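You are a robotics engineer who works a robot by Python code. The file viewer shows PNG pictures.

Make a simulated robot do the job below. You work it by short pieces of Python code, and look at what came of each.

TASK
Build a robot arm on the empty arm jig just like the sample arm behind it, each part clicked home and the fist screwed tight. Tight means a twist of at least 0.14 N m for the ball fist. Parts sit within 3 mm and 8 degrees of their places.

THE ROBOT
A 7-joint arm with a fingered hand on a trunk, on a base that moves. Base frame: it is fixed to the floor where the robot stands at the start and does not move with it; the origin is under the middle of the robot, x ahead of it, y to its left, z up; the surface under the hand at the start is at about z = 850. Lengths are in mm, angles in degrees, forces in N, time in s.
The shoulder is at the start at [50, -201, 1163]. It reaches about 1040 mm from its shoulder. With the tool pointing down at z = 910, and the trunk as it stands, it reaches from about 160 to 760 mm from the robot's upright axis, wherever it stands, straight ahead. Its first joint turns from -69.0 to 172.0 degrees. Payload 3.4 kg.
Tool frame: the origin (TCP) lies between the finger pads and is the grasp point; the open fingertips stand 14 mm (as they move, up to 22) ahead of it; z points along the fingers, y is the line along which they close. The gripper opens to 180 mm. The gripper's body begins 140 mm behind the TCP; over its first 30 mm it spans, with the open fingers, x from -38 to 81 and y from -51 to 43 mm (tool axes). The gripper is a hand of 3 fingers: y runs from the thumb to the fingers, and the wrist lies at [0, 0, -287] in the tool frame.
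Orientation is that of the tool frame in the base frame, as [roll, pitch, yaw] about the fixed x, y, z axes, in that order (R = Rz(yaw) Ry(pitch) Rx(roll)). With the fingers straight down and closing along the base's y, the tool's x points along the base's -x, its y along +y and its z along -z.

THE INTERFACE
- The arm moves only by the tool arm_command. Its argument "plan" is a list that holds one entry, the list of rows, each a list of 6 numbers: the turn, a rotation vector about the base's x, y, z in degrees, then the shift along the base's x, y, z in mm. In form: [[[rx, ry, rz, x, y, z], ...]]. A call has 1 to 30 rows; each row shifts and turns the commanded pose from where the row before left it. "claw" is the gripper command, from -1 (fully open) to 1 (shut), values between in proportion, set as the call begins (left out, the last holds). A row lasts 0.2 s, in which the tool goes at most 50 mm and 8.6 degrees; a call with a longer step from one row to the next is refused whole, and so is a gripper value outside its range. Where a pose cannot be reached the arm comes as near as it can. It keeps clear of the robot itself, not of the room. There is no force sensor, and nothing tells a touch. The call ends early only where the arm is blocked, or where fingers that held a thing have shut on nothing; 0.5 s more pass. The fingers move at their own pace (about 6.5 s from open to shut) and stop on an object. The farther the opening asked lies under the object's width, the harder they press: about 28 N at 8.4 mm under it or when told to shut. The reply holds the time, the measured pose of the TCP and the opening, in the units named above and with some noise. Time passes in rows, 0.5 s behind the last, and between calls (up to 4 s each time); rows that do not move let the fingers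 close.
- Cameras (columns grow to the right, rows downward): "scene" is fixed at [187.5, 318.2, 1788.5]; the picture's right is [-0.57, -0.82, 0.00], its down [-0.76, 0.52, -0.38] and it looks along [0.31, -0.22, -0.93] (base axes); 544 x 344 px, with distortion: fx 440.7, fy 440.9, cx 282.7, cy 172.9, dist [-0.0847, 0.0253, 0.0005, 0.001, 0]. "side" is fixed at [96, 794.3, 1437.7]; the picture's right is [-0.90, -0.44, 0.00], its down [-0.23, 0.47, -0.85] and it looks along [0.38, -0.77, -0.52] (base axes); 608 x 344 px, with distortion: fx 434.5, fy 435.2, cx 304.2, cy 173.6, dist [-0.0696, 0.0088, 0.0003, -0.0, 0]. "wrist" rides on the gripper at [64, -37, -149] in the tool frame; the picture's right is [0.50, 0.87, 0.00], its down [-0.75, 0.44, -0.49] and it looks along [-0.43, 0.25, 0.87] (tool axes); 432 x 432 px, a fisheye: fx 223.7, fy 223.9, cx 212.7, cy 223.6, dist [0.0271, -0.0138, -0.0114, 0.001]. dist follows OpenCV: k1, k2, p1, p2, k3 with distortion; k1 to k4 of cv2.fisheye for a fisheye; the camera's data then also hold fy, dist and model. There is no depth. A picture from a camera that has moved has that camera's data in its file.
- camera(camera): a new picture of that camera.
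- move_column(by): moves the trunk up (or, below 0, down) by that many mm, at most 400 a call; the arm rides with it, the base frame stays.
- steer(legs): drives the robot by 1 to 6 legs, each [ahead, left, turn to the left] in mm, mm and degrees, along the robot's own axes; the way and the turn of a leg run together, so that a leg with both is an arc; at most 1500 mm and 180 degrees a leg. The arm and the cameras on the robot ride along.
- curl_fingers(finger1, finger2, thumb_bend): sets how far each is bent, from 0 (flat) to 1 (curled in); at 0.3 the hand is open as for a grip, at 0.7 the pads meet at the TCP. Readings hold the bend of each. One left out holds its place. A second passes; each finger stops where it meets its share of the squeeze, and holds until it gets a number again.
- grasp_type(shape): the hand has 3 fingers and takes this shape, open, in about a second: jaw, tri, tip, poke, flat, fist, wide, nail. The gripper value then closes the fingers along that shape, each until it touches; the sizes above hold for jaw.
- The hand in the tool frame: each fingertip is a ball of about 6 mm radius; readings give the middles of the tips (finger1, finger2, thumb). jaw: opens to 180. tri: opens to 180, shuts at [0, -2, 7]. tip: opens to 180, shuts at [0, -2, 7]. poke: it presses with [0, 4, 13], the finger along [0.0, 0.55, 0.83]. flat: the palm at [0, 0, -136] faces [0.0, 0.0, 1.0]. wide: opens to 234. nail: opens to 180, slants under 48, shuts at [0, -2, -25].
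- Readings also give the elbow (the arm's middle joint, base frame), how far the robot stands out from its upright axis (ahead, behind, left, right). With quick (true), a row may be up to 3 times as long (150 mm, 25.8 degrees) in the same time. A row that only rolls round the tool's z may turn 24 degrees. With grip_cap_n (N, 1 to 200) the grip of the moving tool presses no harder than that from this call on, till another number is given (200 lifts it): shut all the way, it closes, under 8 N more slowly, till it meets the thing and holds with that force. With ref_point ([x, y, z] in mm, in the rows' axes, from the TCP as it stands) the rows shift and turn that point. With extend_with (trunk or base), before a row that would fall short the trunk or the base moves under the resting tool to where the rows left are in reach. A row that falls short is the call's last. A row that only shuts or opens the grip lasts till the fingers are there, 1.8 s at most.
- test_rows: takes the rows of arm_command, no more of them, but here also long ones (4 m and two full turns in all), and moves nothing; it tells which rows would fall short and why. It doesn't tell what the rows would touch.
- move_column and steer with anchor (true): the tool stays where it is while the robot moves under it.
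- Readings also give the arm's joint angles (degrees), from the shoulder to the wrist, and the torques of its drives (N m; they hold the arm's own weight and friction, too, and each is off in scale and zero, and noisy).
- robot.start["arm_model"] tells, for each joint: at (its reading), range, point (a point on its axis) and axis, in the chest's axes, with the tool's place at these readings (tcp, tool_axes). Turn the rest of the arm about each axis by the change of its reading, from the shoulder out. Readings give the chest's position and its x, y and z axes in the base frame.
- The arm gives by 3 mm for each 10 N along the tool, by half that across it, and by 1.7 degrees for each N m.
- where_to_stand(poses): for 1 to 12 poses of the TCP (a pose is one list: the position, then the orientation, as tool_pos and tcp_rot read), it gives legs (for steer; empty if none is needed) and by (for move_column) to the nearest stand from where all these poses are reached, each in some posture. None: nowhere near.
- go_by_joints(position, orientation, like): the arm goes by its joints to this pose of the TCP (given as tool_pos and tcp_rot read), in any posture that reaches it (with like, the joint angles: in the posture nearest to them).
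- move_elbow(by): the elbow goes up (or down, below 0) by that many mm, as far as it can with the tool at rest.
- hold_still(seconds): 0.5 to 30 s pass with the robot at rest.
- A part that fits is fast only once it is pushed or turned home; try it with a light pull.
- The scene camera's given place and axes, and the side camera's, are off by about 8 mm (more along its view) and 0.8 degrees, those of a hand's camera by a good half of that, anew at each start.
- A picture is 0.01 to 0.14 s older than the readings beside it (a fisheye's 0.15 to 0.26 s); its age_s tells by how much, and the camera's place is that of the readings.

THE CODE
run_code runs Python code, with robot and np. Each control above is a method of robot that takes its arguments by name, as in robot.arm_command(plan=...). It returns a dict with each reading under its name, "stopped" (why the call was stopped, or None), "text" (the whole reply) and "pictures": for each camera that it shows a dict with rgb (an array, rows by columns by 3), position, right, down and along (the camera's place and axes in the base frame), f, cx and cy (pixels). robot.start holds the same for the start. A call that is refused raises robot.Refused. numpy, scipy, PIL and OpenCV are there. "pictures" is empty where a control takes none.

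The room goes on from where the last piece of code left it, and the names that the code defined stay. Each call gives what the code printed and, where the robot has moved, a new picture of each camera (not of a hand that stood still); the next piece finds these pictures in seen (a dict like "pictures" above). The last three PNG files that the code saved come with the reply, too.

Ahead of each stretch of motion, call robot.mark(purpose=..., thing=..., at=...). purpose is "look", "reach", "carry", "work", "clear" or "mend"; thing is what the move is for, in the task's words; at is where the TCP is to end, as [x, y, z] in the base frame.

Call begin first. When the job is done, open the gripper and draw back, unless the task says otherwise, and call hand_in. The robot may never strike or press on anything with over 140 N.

Request:
begin()

```text
The code runs in /workdir/runs/start0.
time_s: 0.0
tool_pos: [523.5, 31.6, 1175.2]
tcp_rot: [179.8, -0.2, -180.0]
finger_gap: 179.8
shape: jaw
bend: [0.3, 0.3, 0.3]
fingertips: [[82.6, 47.5, 6.7], [-82.5, 48.3, 7.7], [0.4, -96.0, 7.8]]
joint angles: [115.7, 15.4, -67.7, 92.7, 112.6, -115.2, -3.8]
joint torques: [20.56, 0.04, 13.06, 0.07, -0.68, 0.04, 0.28]
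elbow: [398.3, -273.5, 1302.4]
trunk travel left (down, up): [-271.0, 272.0]
robot x, y, heading: [0.5, 0.3, 0.3]
stands out: [615.0, 256.0, 238.0, 353.0]
chest position: [33.6, -2.9, 1164.5]
chest axes: [[0.9946, 0.0002, -0.1041], [0.0, 1.0, 0.0024], [0.1041, -0.0024, 0.9946]]
at 0 s; pictures: scene, wrist, side
```

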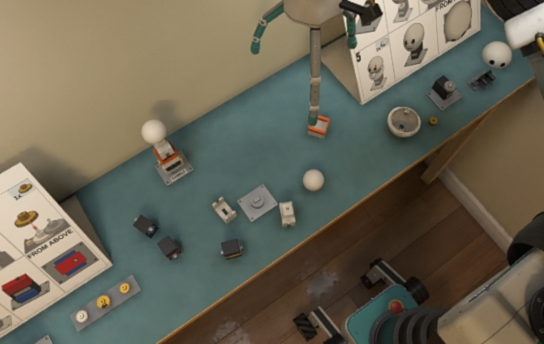

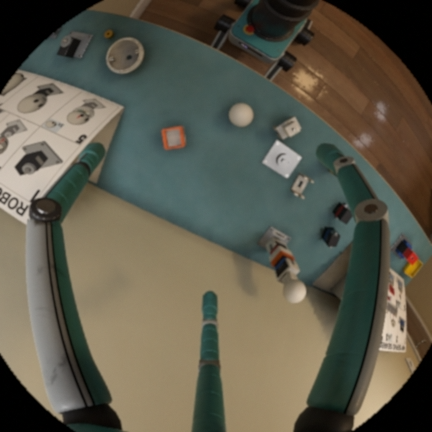

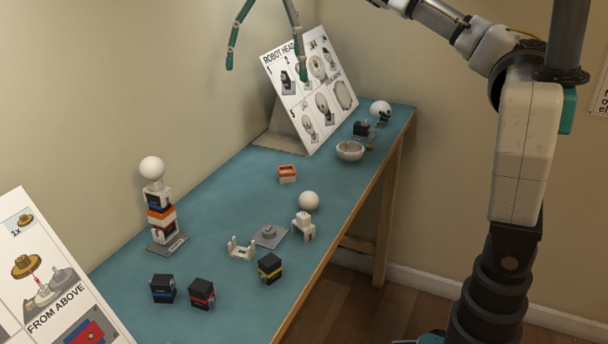

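```python
from PIL import Image
import cv2
print({k:v for k,v in robot.start.items() if k not in('pictures',)})
P=robot.start['pictures']
for k,p in P.items(): print(k,{a:b for a,b in p.items() if a!='rgb'})
def crop(p,box,s,name):
    im=Image.fromarray(p['rgb'] if isinstance(p,dict) else p).crop(box); im=im.resize((im.width*s,im.height*s),Image.BICUBIC); im.save(name)
crop(P['side'],(125,140,345,330),6,'a.png')
crop(P['scene'],(120,100,350,280),6,'b.png')
crop(P['wrist'],(150,85,370,315),5,'c.png')
```

```text
{'stopped': None, 'text': 'time_s: 0.0\ntool_pos: [523.5, 31.6, 1175.2]\ntcp_rot: [179.8, -0.2, -180.0]\nfinger_gap: 179.8\nshape: jaw\nbend: [0.3, 0.3, 0.3]\nfingertips: [[82.6, 47.5, 6.7], [-82.5, 48.3, 7.7], [0.4, -96.0, 7.8]]\njoint angles: [115.7, 15.4, -67.7, 92.7, 112.6, -115.2, -3.8]\njoint torques: [20.56, 0.04, 13.06, 0.07, -0.68, 0.04, 0.28]\nelbow: [398.3, -273.5, 1302.4]\ntrunk travel left (down, up): [-271.0, 272.0]\nrobot x, y, heading: [0.5, 0.3, 0.3]\nstands out: [615.0, 256.0, 238.0, 353.0]\nchest position: [33.6, -2.9, 1164.5]\nchest axes: [[0.9946, 0.0002, -0.1041], [0.0, 1.0, 0.0024], [0.1041, -0.0024, 0.9946]]', 'time_s': 0.0, 'tool_pos': [523.5, 31.6, 1175.2], 'tcp_rot': [179.8, -0.2, -180.0], 'finger_gap': 179.8, 'shape': 'jaw', 'bend': [0.3, 0.3, 0.3], 'fingertips': [[82.6, 47.5, 6.7], [-82.5, 48.3, 7.7], [0.4, -96.0, 7.8]], 'joint angles': [115.7, 15.4, -67.7, 92.7, 112.6, -115.2, -3.8], 'joint torques': [20.56, 0.04, 13.06, 0.07, -0.68, 0.04, 0.28], 'elbow': [398.3, -273.5, 1302.4], 'trunk travel left (down, up)': [-271.0, 272.0], 'robot x, y, heading': [0.5, 0.3, 0.3], 'stands out': [615.0, 256.0, 238.0, 353.0], 'chest position': [33.6, -2.9, 1164.5], 'chest axes': [[0.9946, 0.0002, -0.1041], [0.0, 1.0, 0.0024], [0.1041, -0.0024, 0.9946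]], 'arm_model': {'at': [115.74, 15.36, -67.73, 92.7, 112.59, -115.16, -3.76], 'range': [[-66.0, 170.0], [-23.0, 147.0], [-147.0, 147.0], [2.0, 144.0], [-164.0, 164.0], [-115.0, 115.0], [-172.0, 172.0]], 'point': [[15.6, -123.3, 0.6], [15.5, -198.2, 0.7], [115.6, -228.7, 49.5], [350.9, -271.2, 177.7], [380.3, -175.5, 240.3], [449.5, 38.8, 350.2], [455.4, 38.6, 295.5]], 'axis': [[-0.0002, -1.0, 0.0024], [0.4377, -0.0022, -0.8991], [0.8669, -0.2642, 0.4227], [-0.4954, -0.3635, 0.7889], [0.0138, 0.9048, 0.4256], [0.9922, -0.0651, 0.1061], [0.1061, -0.0037, -0.9943]], 'slides': [False, False, False, False, False, False, False], 'tcp': [480.0, 37.7, 64.6], 'tool_axes': [[-0.9944, -0.0006, -0.1061], [-0.0002, 1.0, -0.0038], [0.1061, -0.0037, -0.9943]]}}
scene {'position': array([ 187.5,  318.2, 1788.5]), 'right': array([-0.5667, -0.8239,  0.    ]), 'down': array([-0.7622,  0.5243, -0.3796]), 'along': array([ 0.3128, -0.2151, -0.9252]), 'f': 440.7, 'cx': 282.7, 'cy': 172.9, 'fy': 440.9, 'dist': array([-0.0847,  0.0253,  0.0005,  0.001 ,  0.    ]), 'model': 'radial', 'age_s': 0.039}
wrist {'position': array([ 459.3,   -5.6, 1324.9]), 'right': array([-0.4993,  0.8664,  0.001 ]), 'down': array([0.7549, 0.4345, 0.4912]), 'along': array([ 0.4251,  0.2461, -0.871 ]), 'f': 223.7, 'cx': 212.7, 'cy': 223.6, 'fy': 223.9, 'dist': array([ 0.0271, -0.0138, -0.0114,  0.001 ]), 'model': 'fisheye', 'age_s': 0.25}
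side {'position': array([  96. ,  794.3, 1437.7]), 'right': array([-0.8982, -0.4395,  0.    ]), 'down': array([-0.228 ,  0.4661, -0.8549]), 'along': array([ 0.3757, -0.7679, -0.5188]), 'f': 434.5, 'cx': 304.2, 'cy': 173.6, 'fy': 435.2, 'dist': array([-0.0696,  0.0088,  0.0003, -0.    ,  0.    ]), 'model': 'radial', 'age_s': 0.026}
at 0 s; pictures: a.png, b.png, c.png
```

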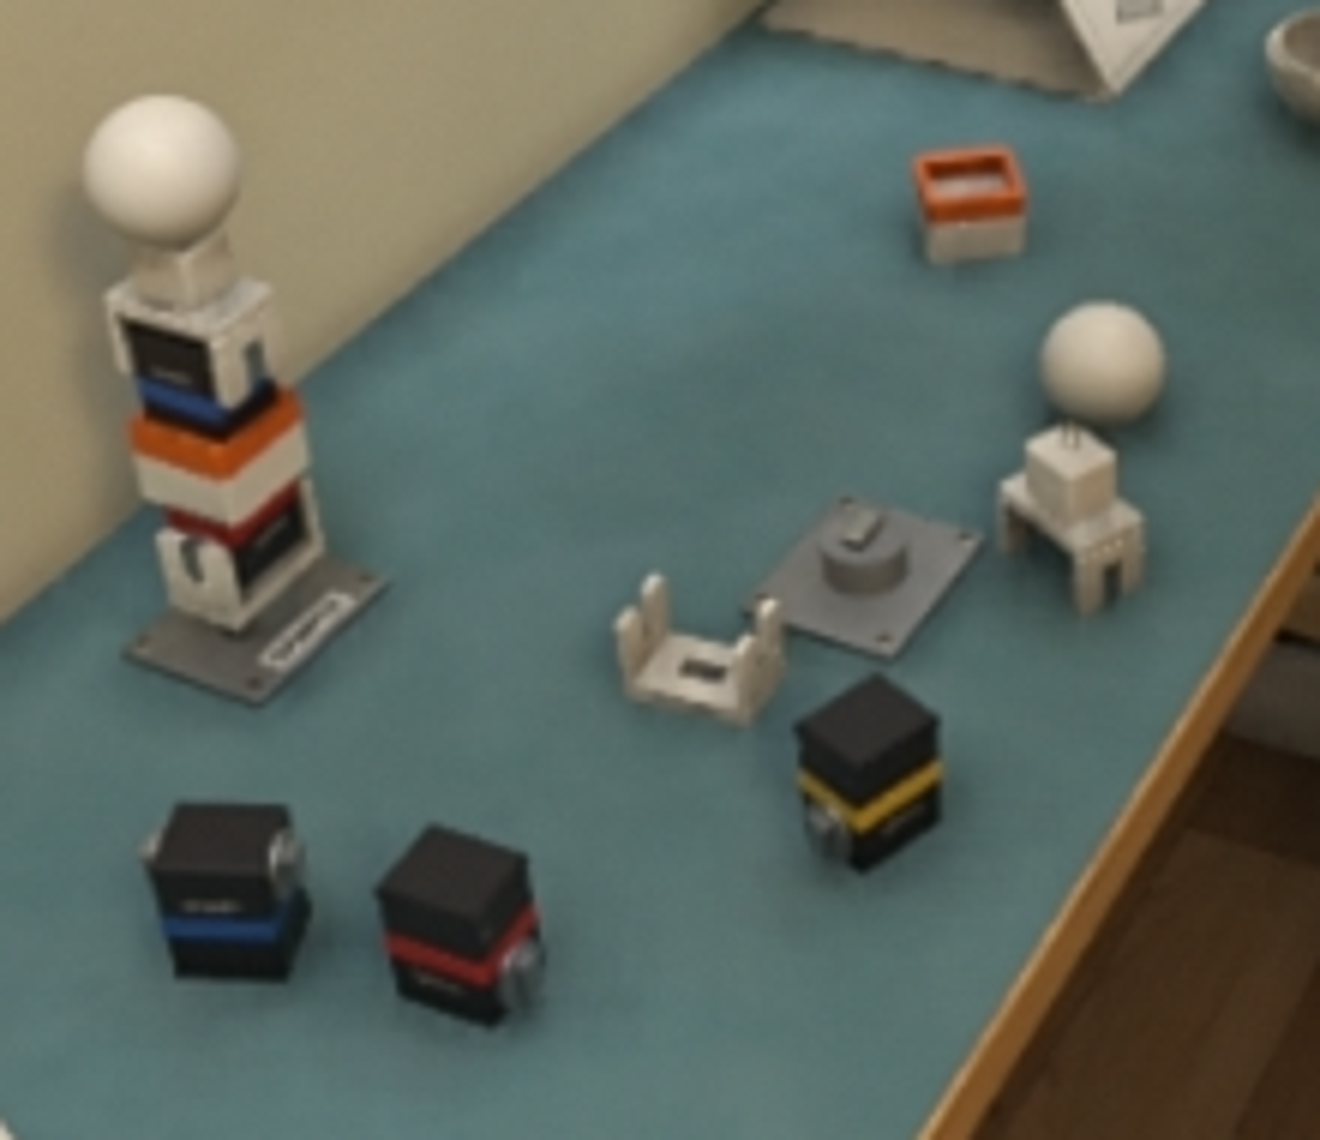

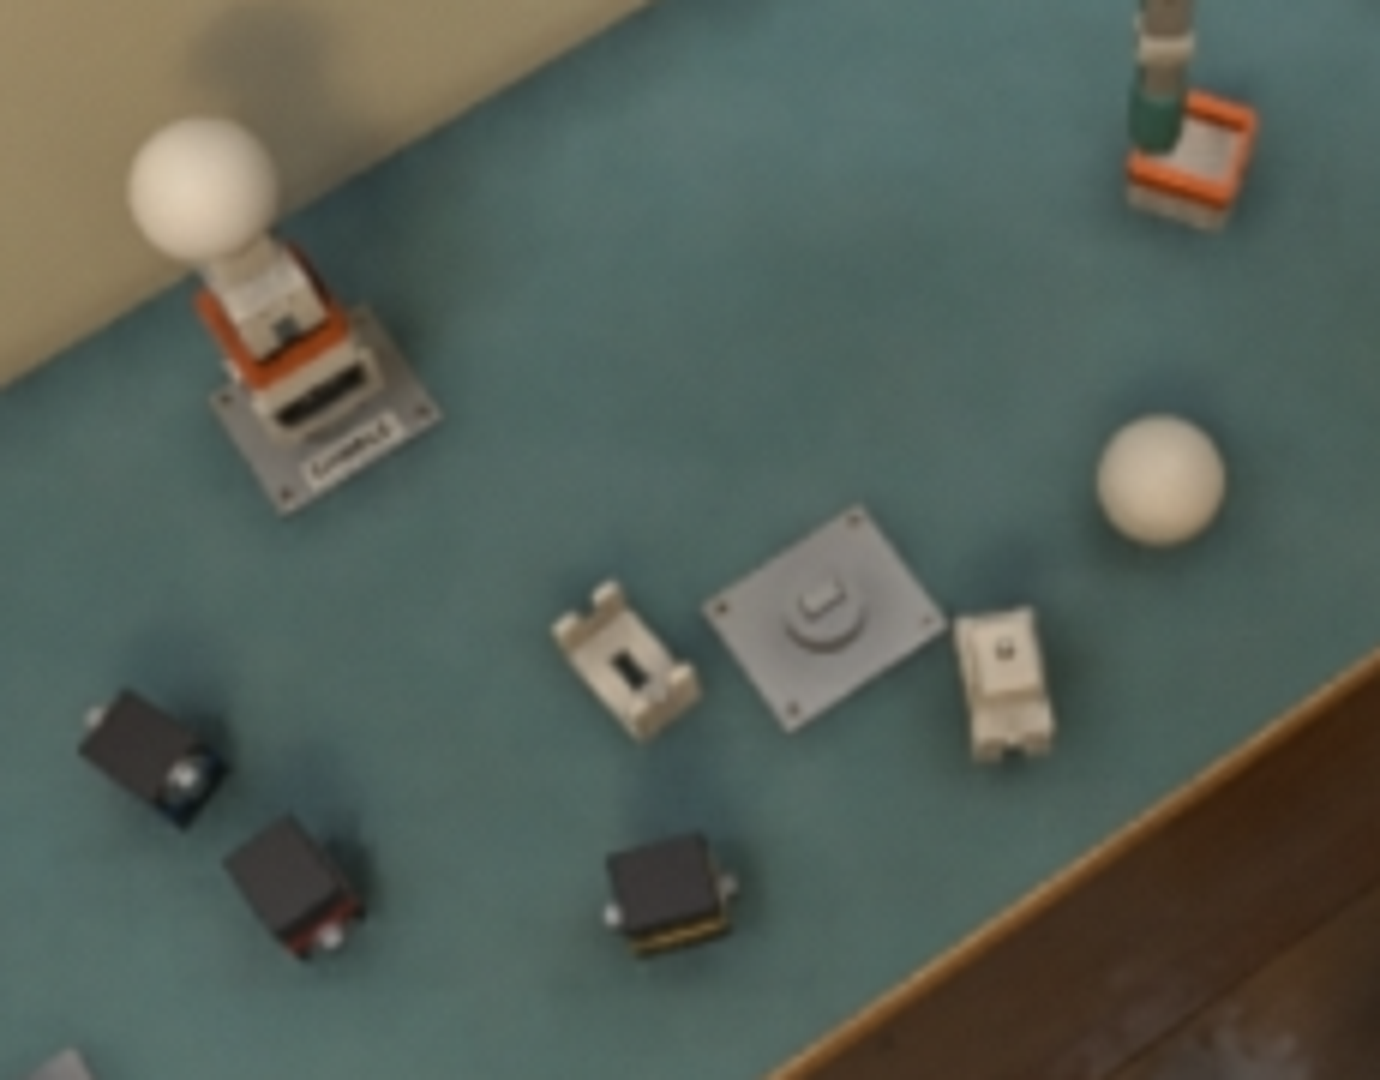

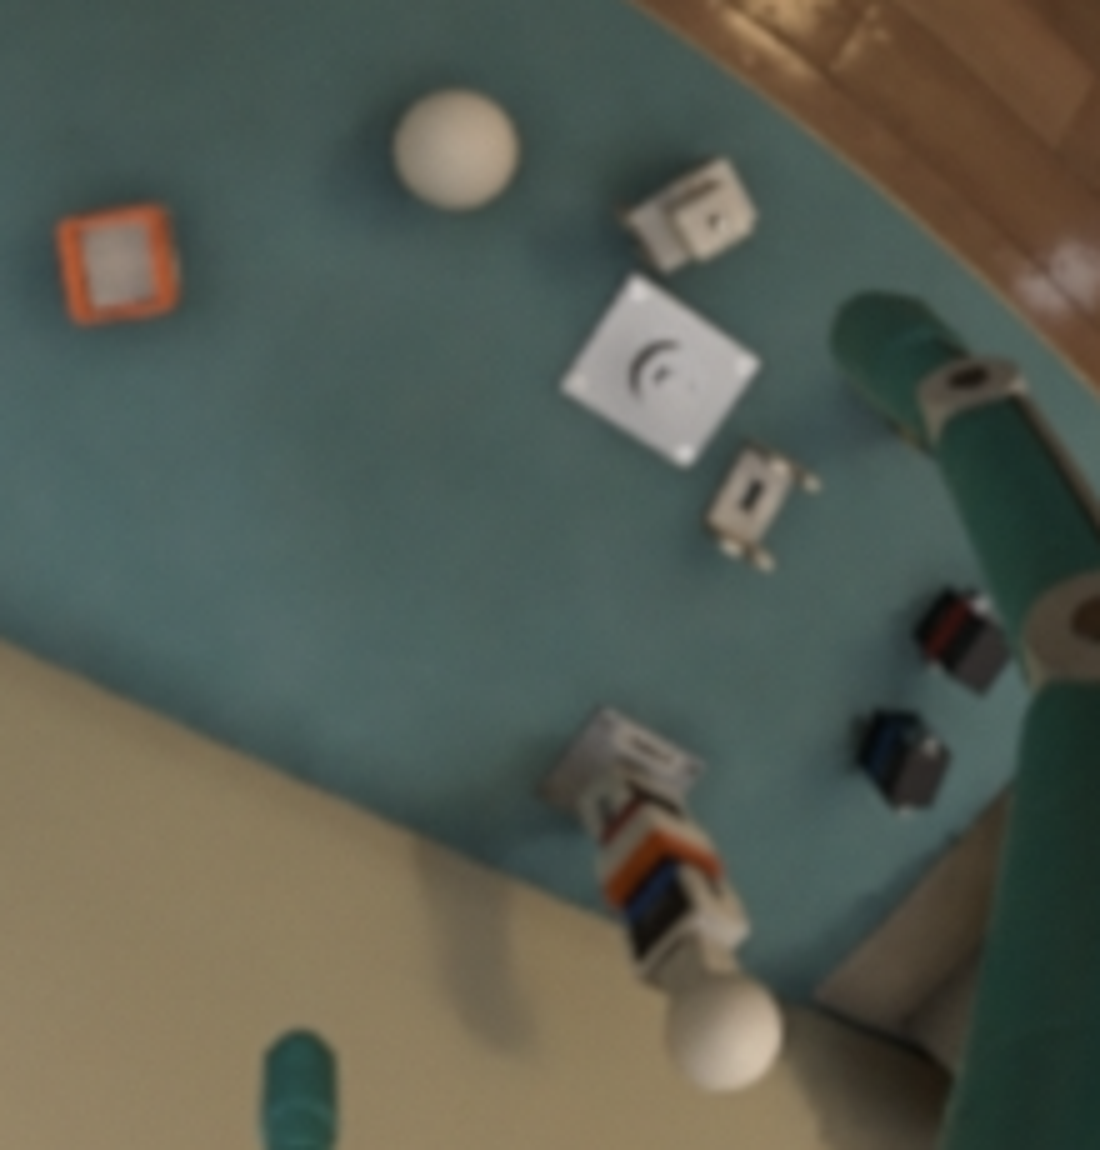

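```python
def avg(cam,n=8):
    ims=[];ps=[]
    for i in range(n):
        r=robot.camera(camera=cam); p=r['pictures'][cam]; ims.append(p['rgb'].astype(float)); ps.append(p)
    q=dict(p); q['rgbf']=np.mean(ims,0); q['rgb']=np.clip(q['rgbf']+.5,0,255).astype(np.uint8)
    for k in('position','right','down','along'): q[k]=np.mean([x[k] for x in ps],0)
    q['r']=r
    return q
import time;t=time.time()
S0={c:avg(c,10) for c in('scene','side','wrist')}
print(time.time()-t, S0['wrist']['r']['text'])
def crop(p,box,s,name=None,gam=1.0,sh=0):
    a=(p.get('rgbf',p['rgb']) if isinstance(p,dict) else p).astype(np.float32)
    if sh: a=a+sh*(a-cv2.GaussianBlur(a,(0,0),1.2))
    a=a[box[1]:box[3],box[0]:box[2]]
    a=cv2.resize(a,None,fx=s,fy=s,interpolation=cv2.INTER_CUBIC)
    a=(255*(np.clip(a,0,255)/255)**gam).astype(np.uint8)
    if name: Image.fromarray(a).save(name)
    return a
crop(S0['side'],(130,150,200,265),11,'a.png',.75,1)
crop(S0['side'],(140,205,330,320),8,'b.png',.75,1)
crop(S0['scene'],(135,112,200,192),14,'c.png',.75,1)
```

```text
8.646206855773926 taken
at 0 s; pictures: a.png, b.png, c.png
```

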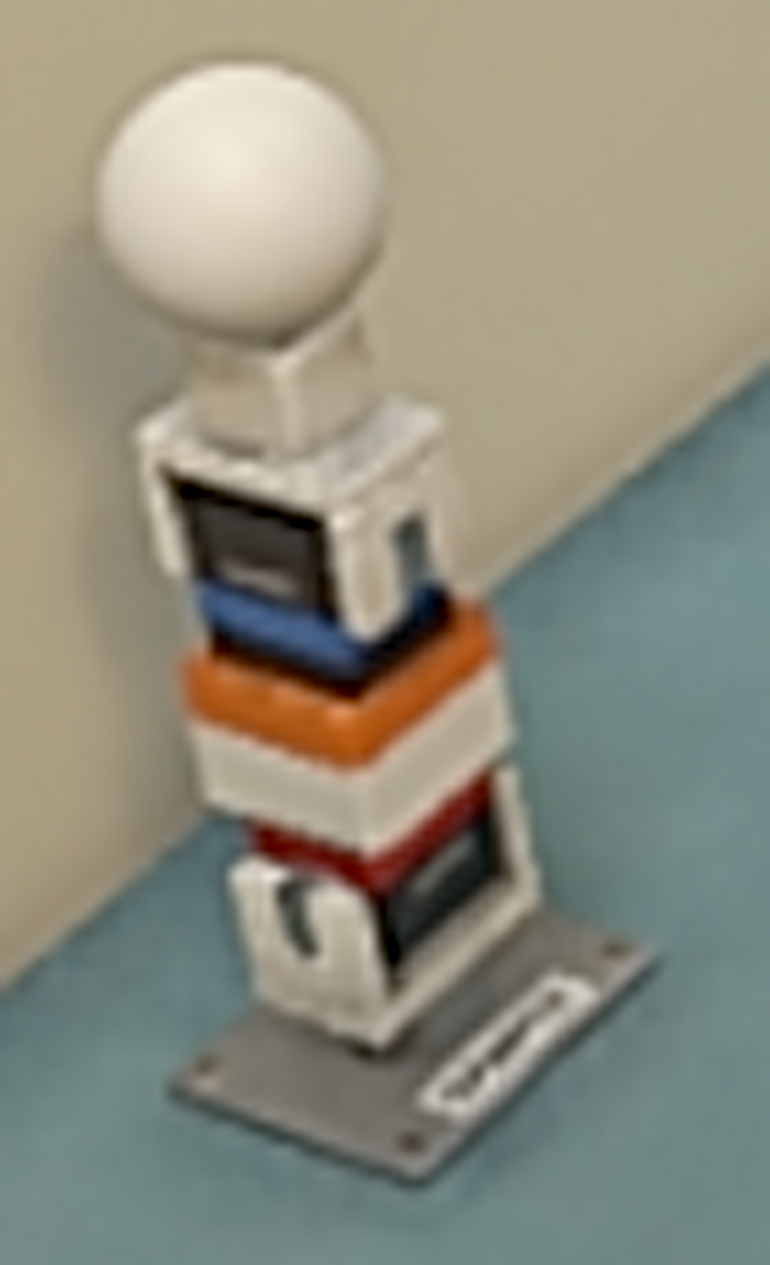

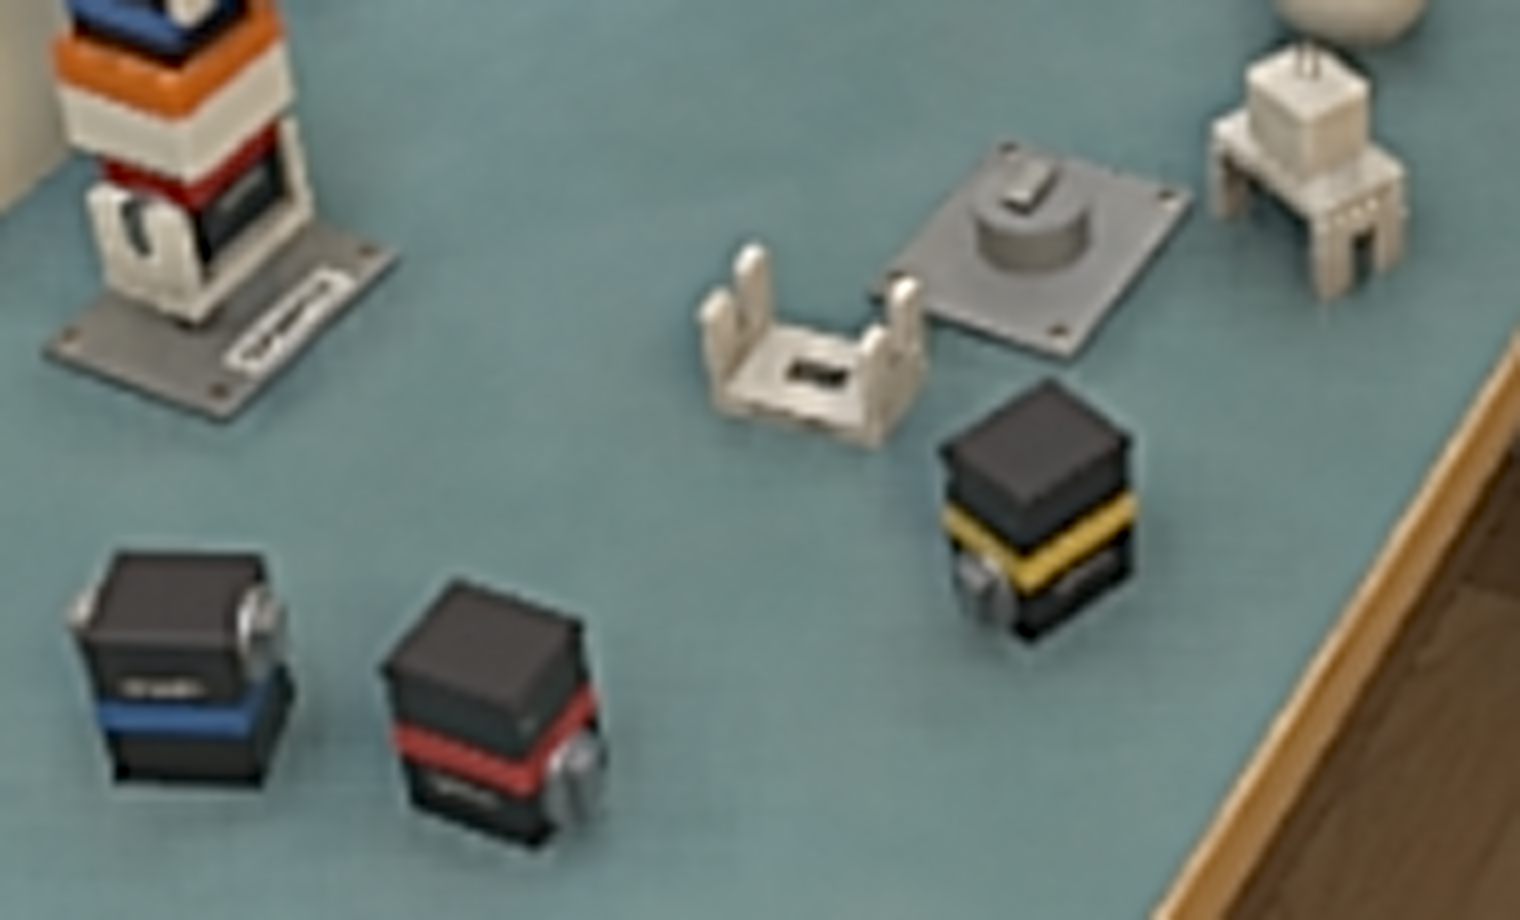

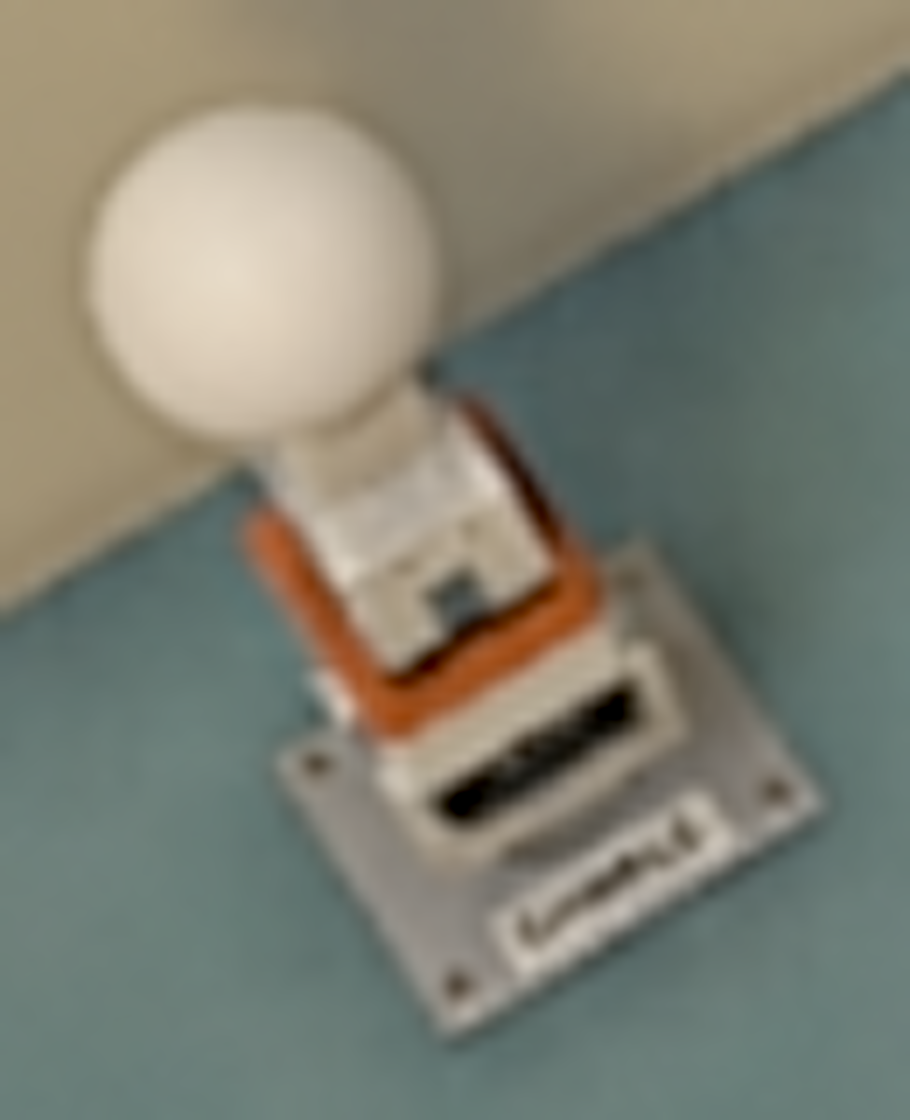

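```python
from scipy.spatial.transform import Rotation as Rot
from scipy.optimize import least_squares
np.set_printoptions(precision=2,suppress=True,linewidth=160)
def Rc(p):
    M=np.array([p['right'],p['down'],p['along']],float).T
    u,_,vt=np.linalg.svd(M); return u@vt
def proj(p,X):
    X=np.atleast_2d(np.array(X,float)); c=(X-p['position'])@Rc(p)
    d=p['dist']
    if p['model']=='fisheye':
        r=np.hypot(c[:,0],c[:,1])+1e-12; th=np.arctan2(r,c[:,2]); td=th*(1+d[0]*th**2+d[1]*th**4+d[2]*th**6+d[3]*th**8)
        x=c[:,0]/r*td;y=c[:,1]/r*td
    else:
        a=c[:,0]/c[:,2];b=c[:,1]/c[:,2];r2=a*a+b*b;k=1+d[0]*r2+d[1]*r2**2+d[4]*r2**3
        x=a*k+2*d[2]*a*b+d[3]*(r2+2*a*a);y=b*k+d[2]*(r2+2*b*b)+2*d[3]*a*b
    return np.stack([x*p['f']+p['cx'],y*p['fy']+p['cy']],1)
def ray(p,uv):
    uv=np.atleast_2d(np.array(uv,float)); d=p['dist']
    x=(uv[:,0]-p['cx'])/p['f'];y=(uv[:,1]-p['cy'])/p['fy']
    if p['model']=='fisheye':
        td=np.hypot(x,y)+1e-12;th=td.copy()
        for i in range(30): th=td/(1+d[0]*th**2+d[1]*th**4+d[2]*th**6+d[3]*th**8)
        c=np.stack([x/td*np.sin(th),y/td*np.sin(th),np.cos(th)],1)
    else:
        a=x.copy();b=y.copy()
        for i in range(20):
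            r2=a*a+b*b;k=1+d[0]*r2+d[1]*r2**2
            a,b=(x-2*d[2]*a*b-d[3]*(r2+2*a*a))/k,(y-d[2]*(r2+2*b*b)-2*d[3]*a*b)/k
        c=np.stack([a,b,np.ones_like(a)],1);c/=np.linalg.norm(c,axis=1)[:,None]
    return c@Rc(p).T
def onz(p,uv,z):
    d=ray(p,uv);return p['position']+d*((z-p['position'][2])/d[:,2])[:,None]
def tri(obs):
    A=np.zeros((3,3));b=np.zeros(3)
    for p,uv in obs:
        d=ray(p,uv)[0];M=np.eye(3)-np.outer(d,d);A+=M;b+=M@p['position']
    X=np.linalg.solve(A,b);return X,[ (proj(p,X)[0]-uv).round(1).tolist() for p,uv in obs]
def unc(box,s,*XY): return np.array([[box[0]+(X+.5)/s-.5,box[1]+(Y+.5)/s-.5] for X,Y in XY])
crop(S0['scene'],(205,160,335,270),11,'a.png',.8,.7)
crop(S0['side'],(215,155,335,290),10,'b.png',.8,.7)
crop(S0['wrist'],(220,95,325,205),12,'c.png',.9,.7)
```

```text
at 0 s; pictures: a.png, b.png, c.png
```

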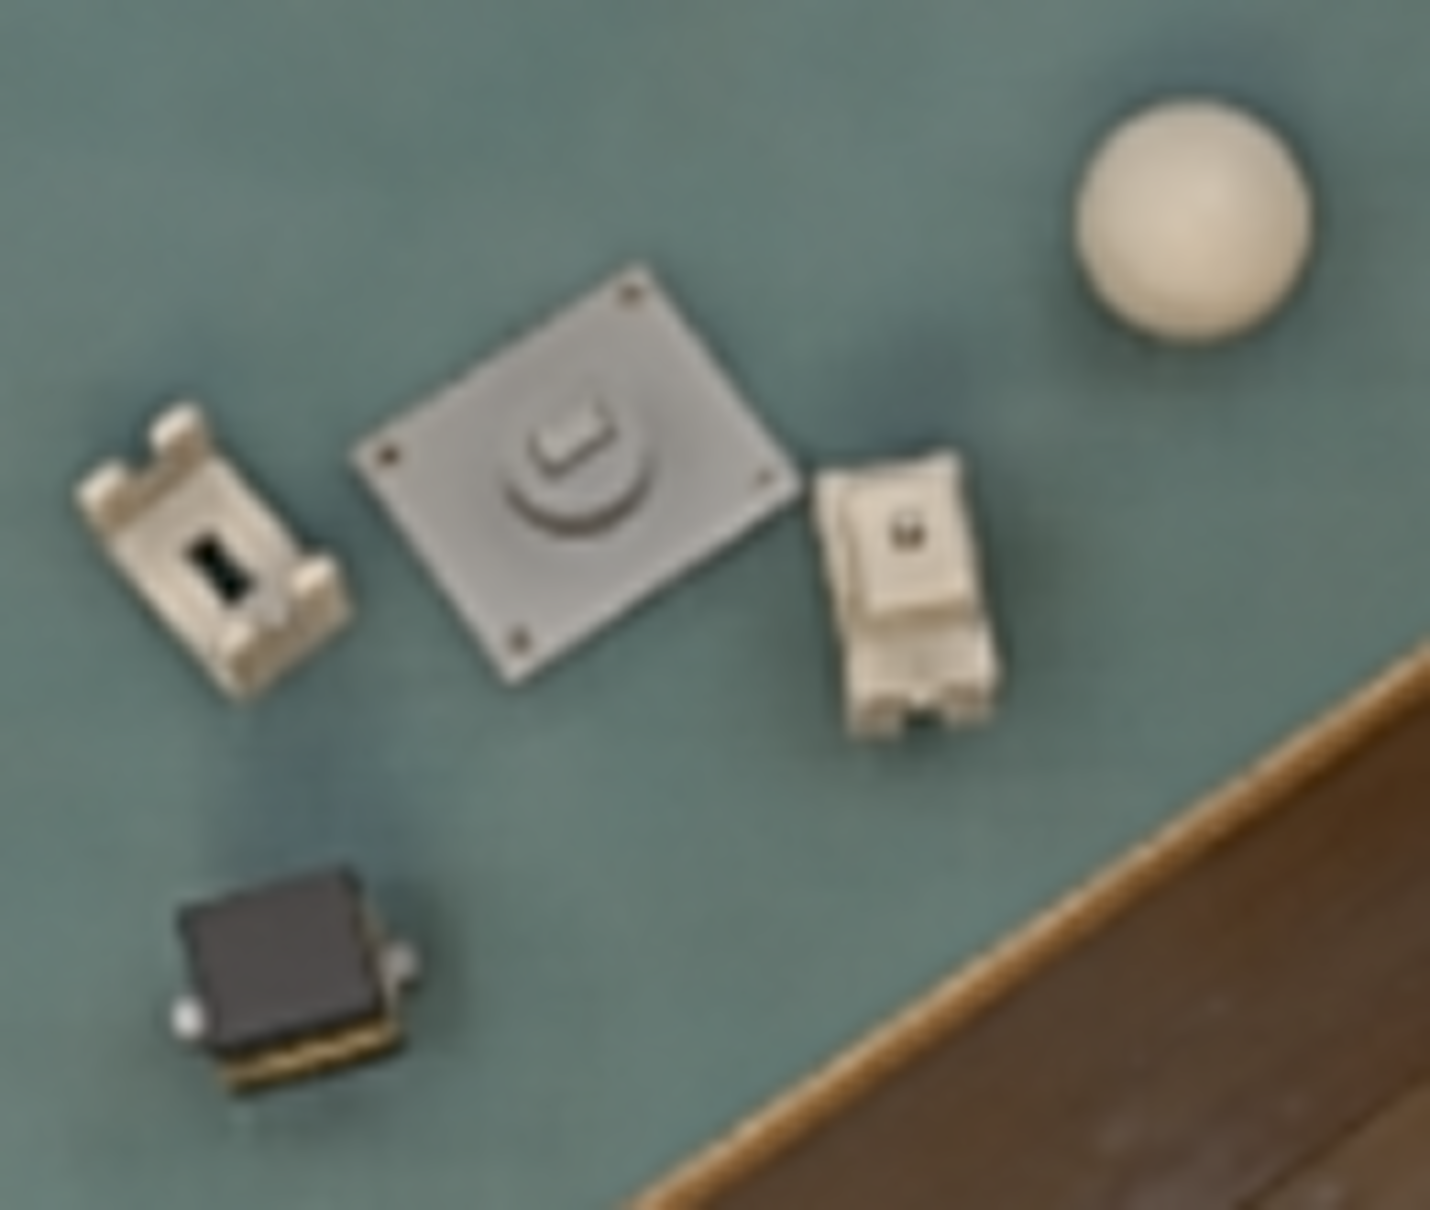

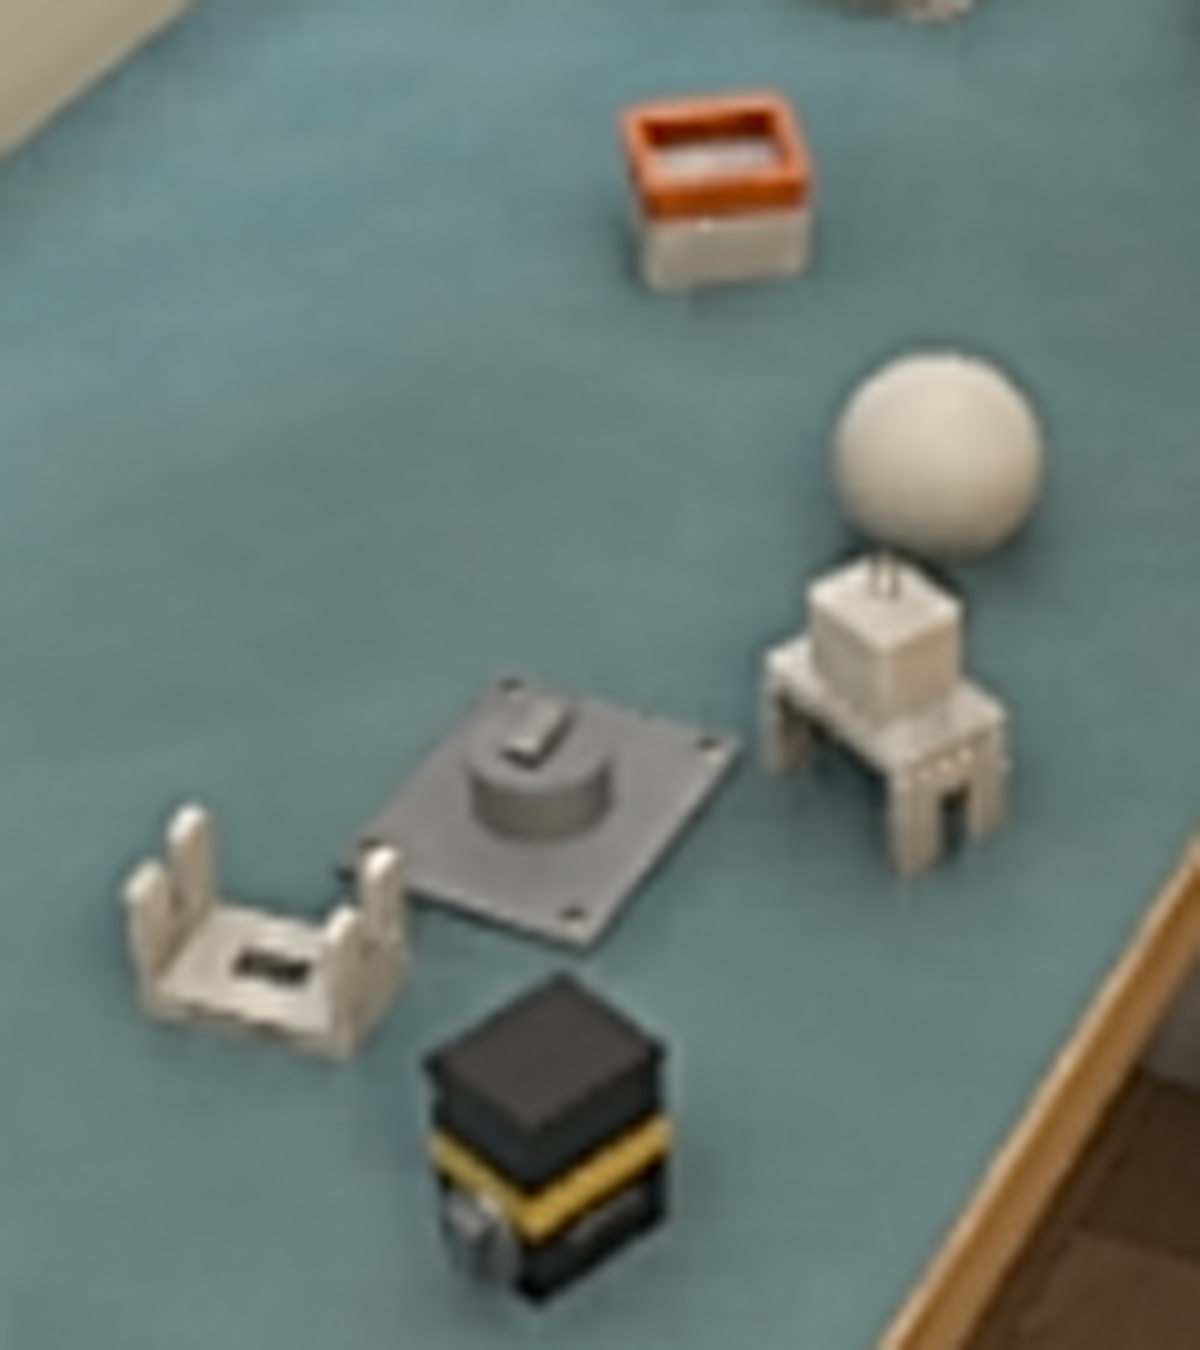

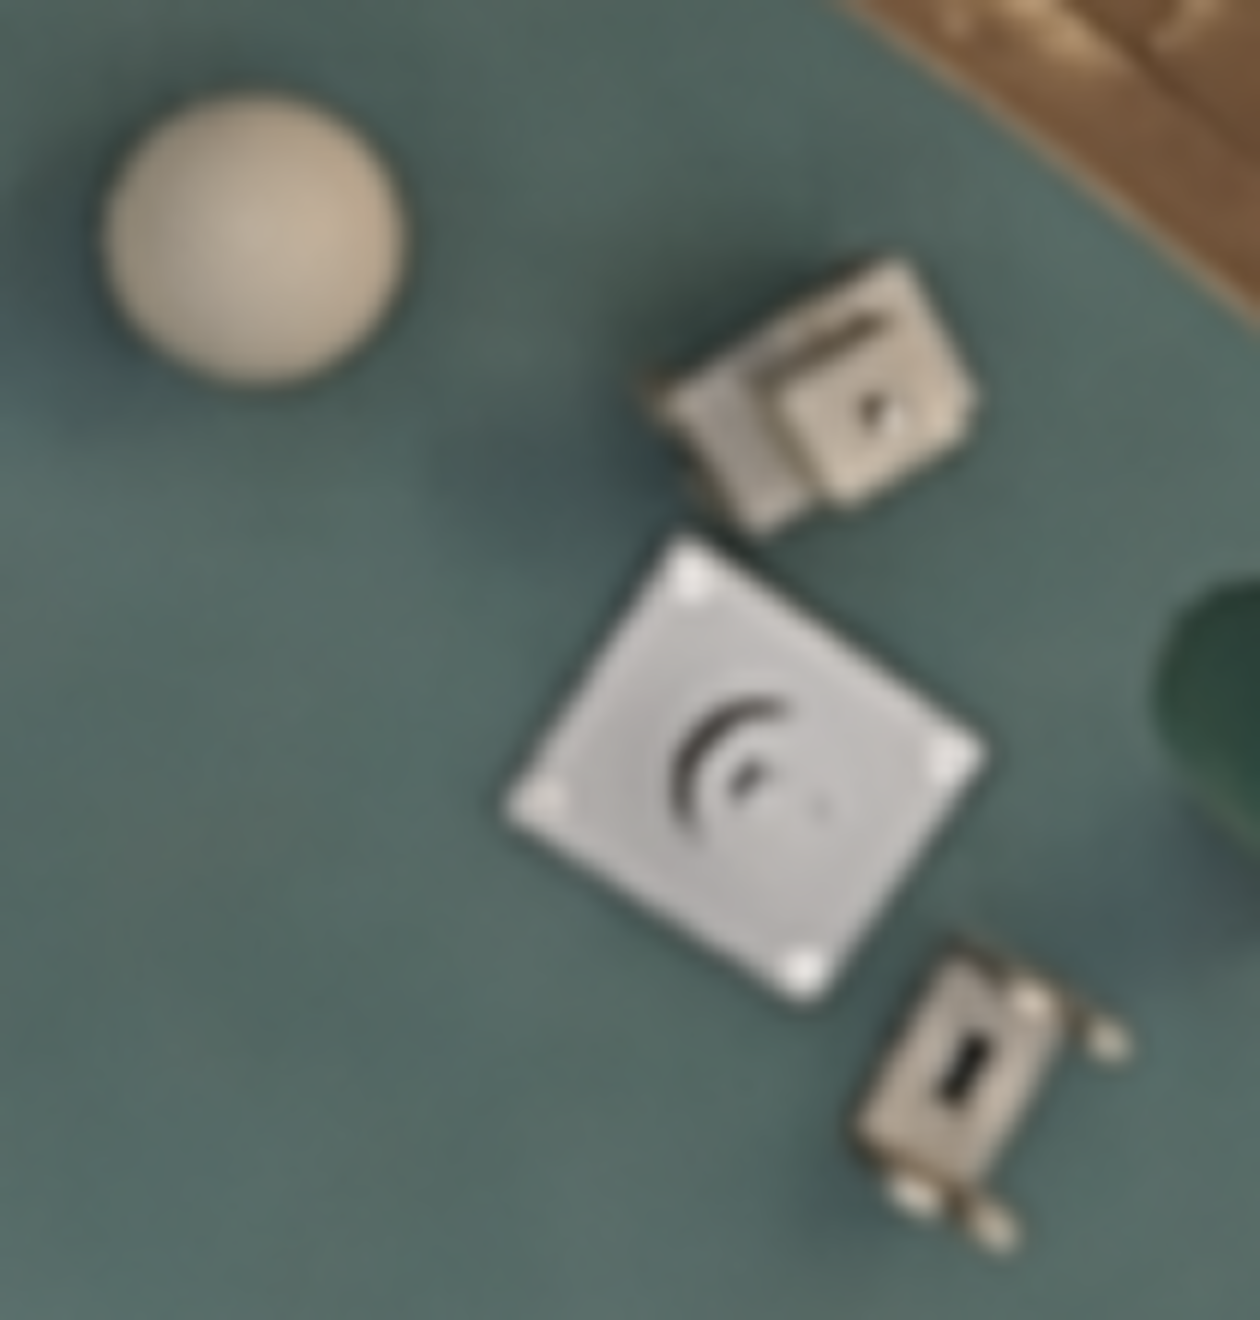

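```python
crop(S0['scene'],(240,0,520,150),6,'a.png',.8,.7)
crop(S0['side'],(215,0,405,190),7,'b.png',.8,.7)
a=crop(S0['wrist'],(45,20,195,160),6,None,.8,.7);b=crop(S0['wrist'],(245,180,365,320),6,None,.8,.7)
Image.fromarray(np.hstack([a,b])).save('c.png')
```

```text
at 0 s; pictures: a.png, b.png, c.png
```

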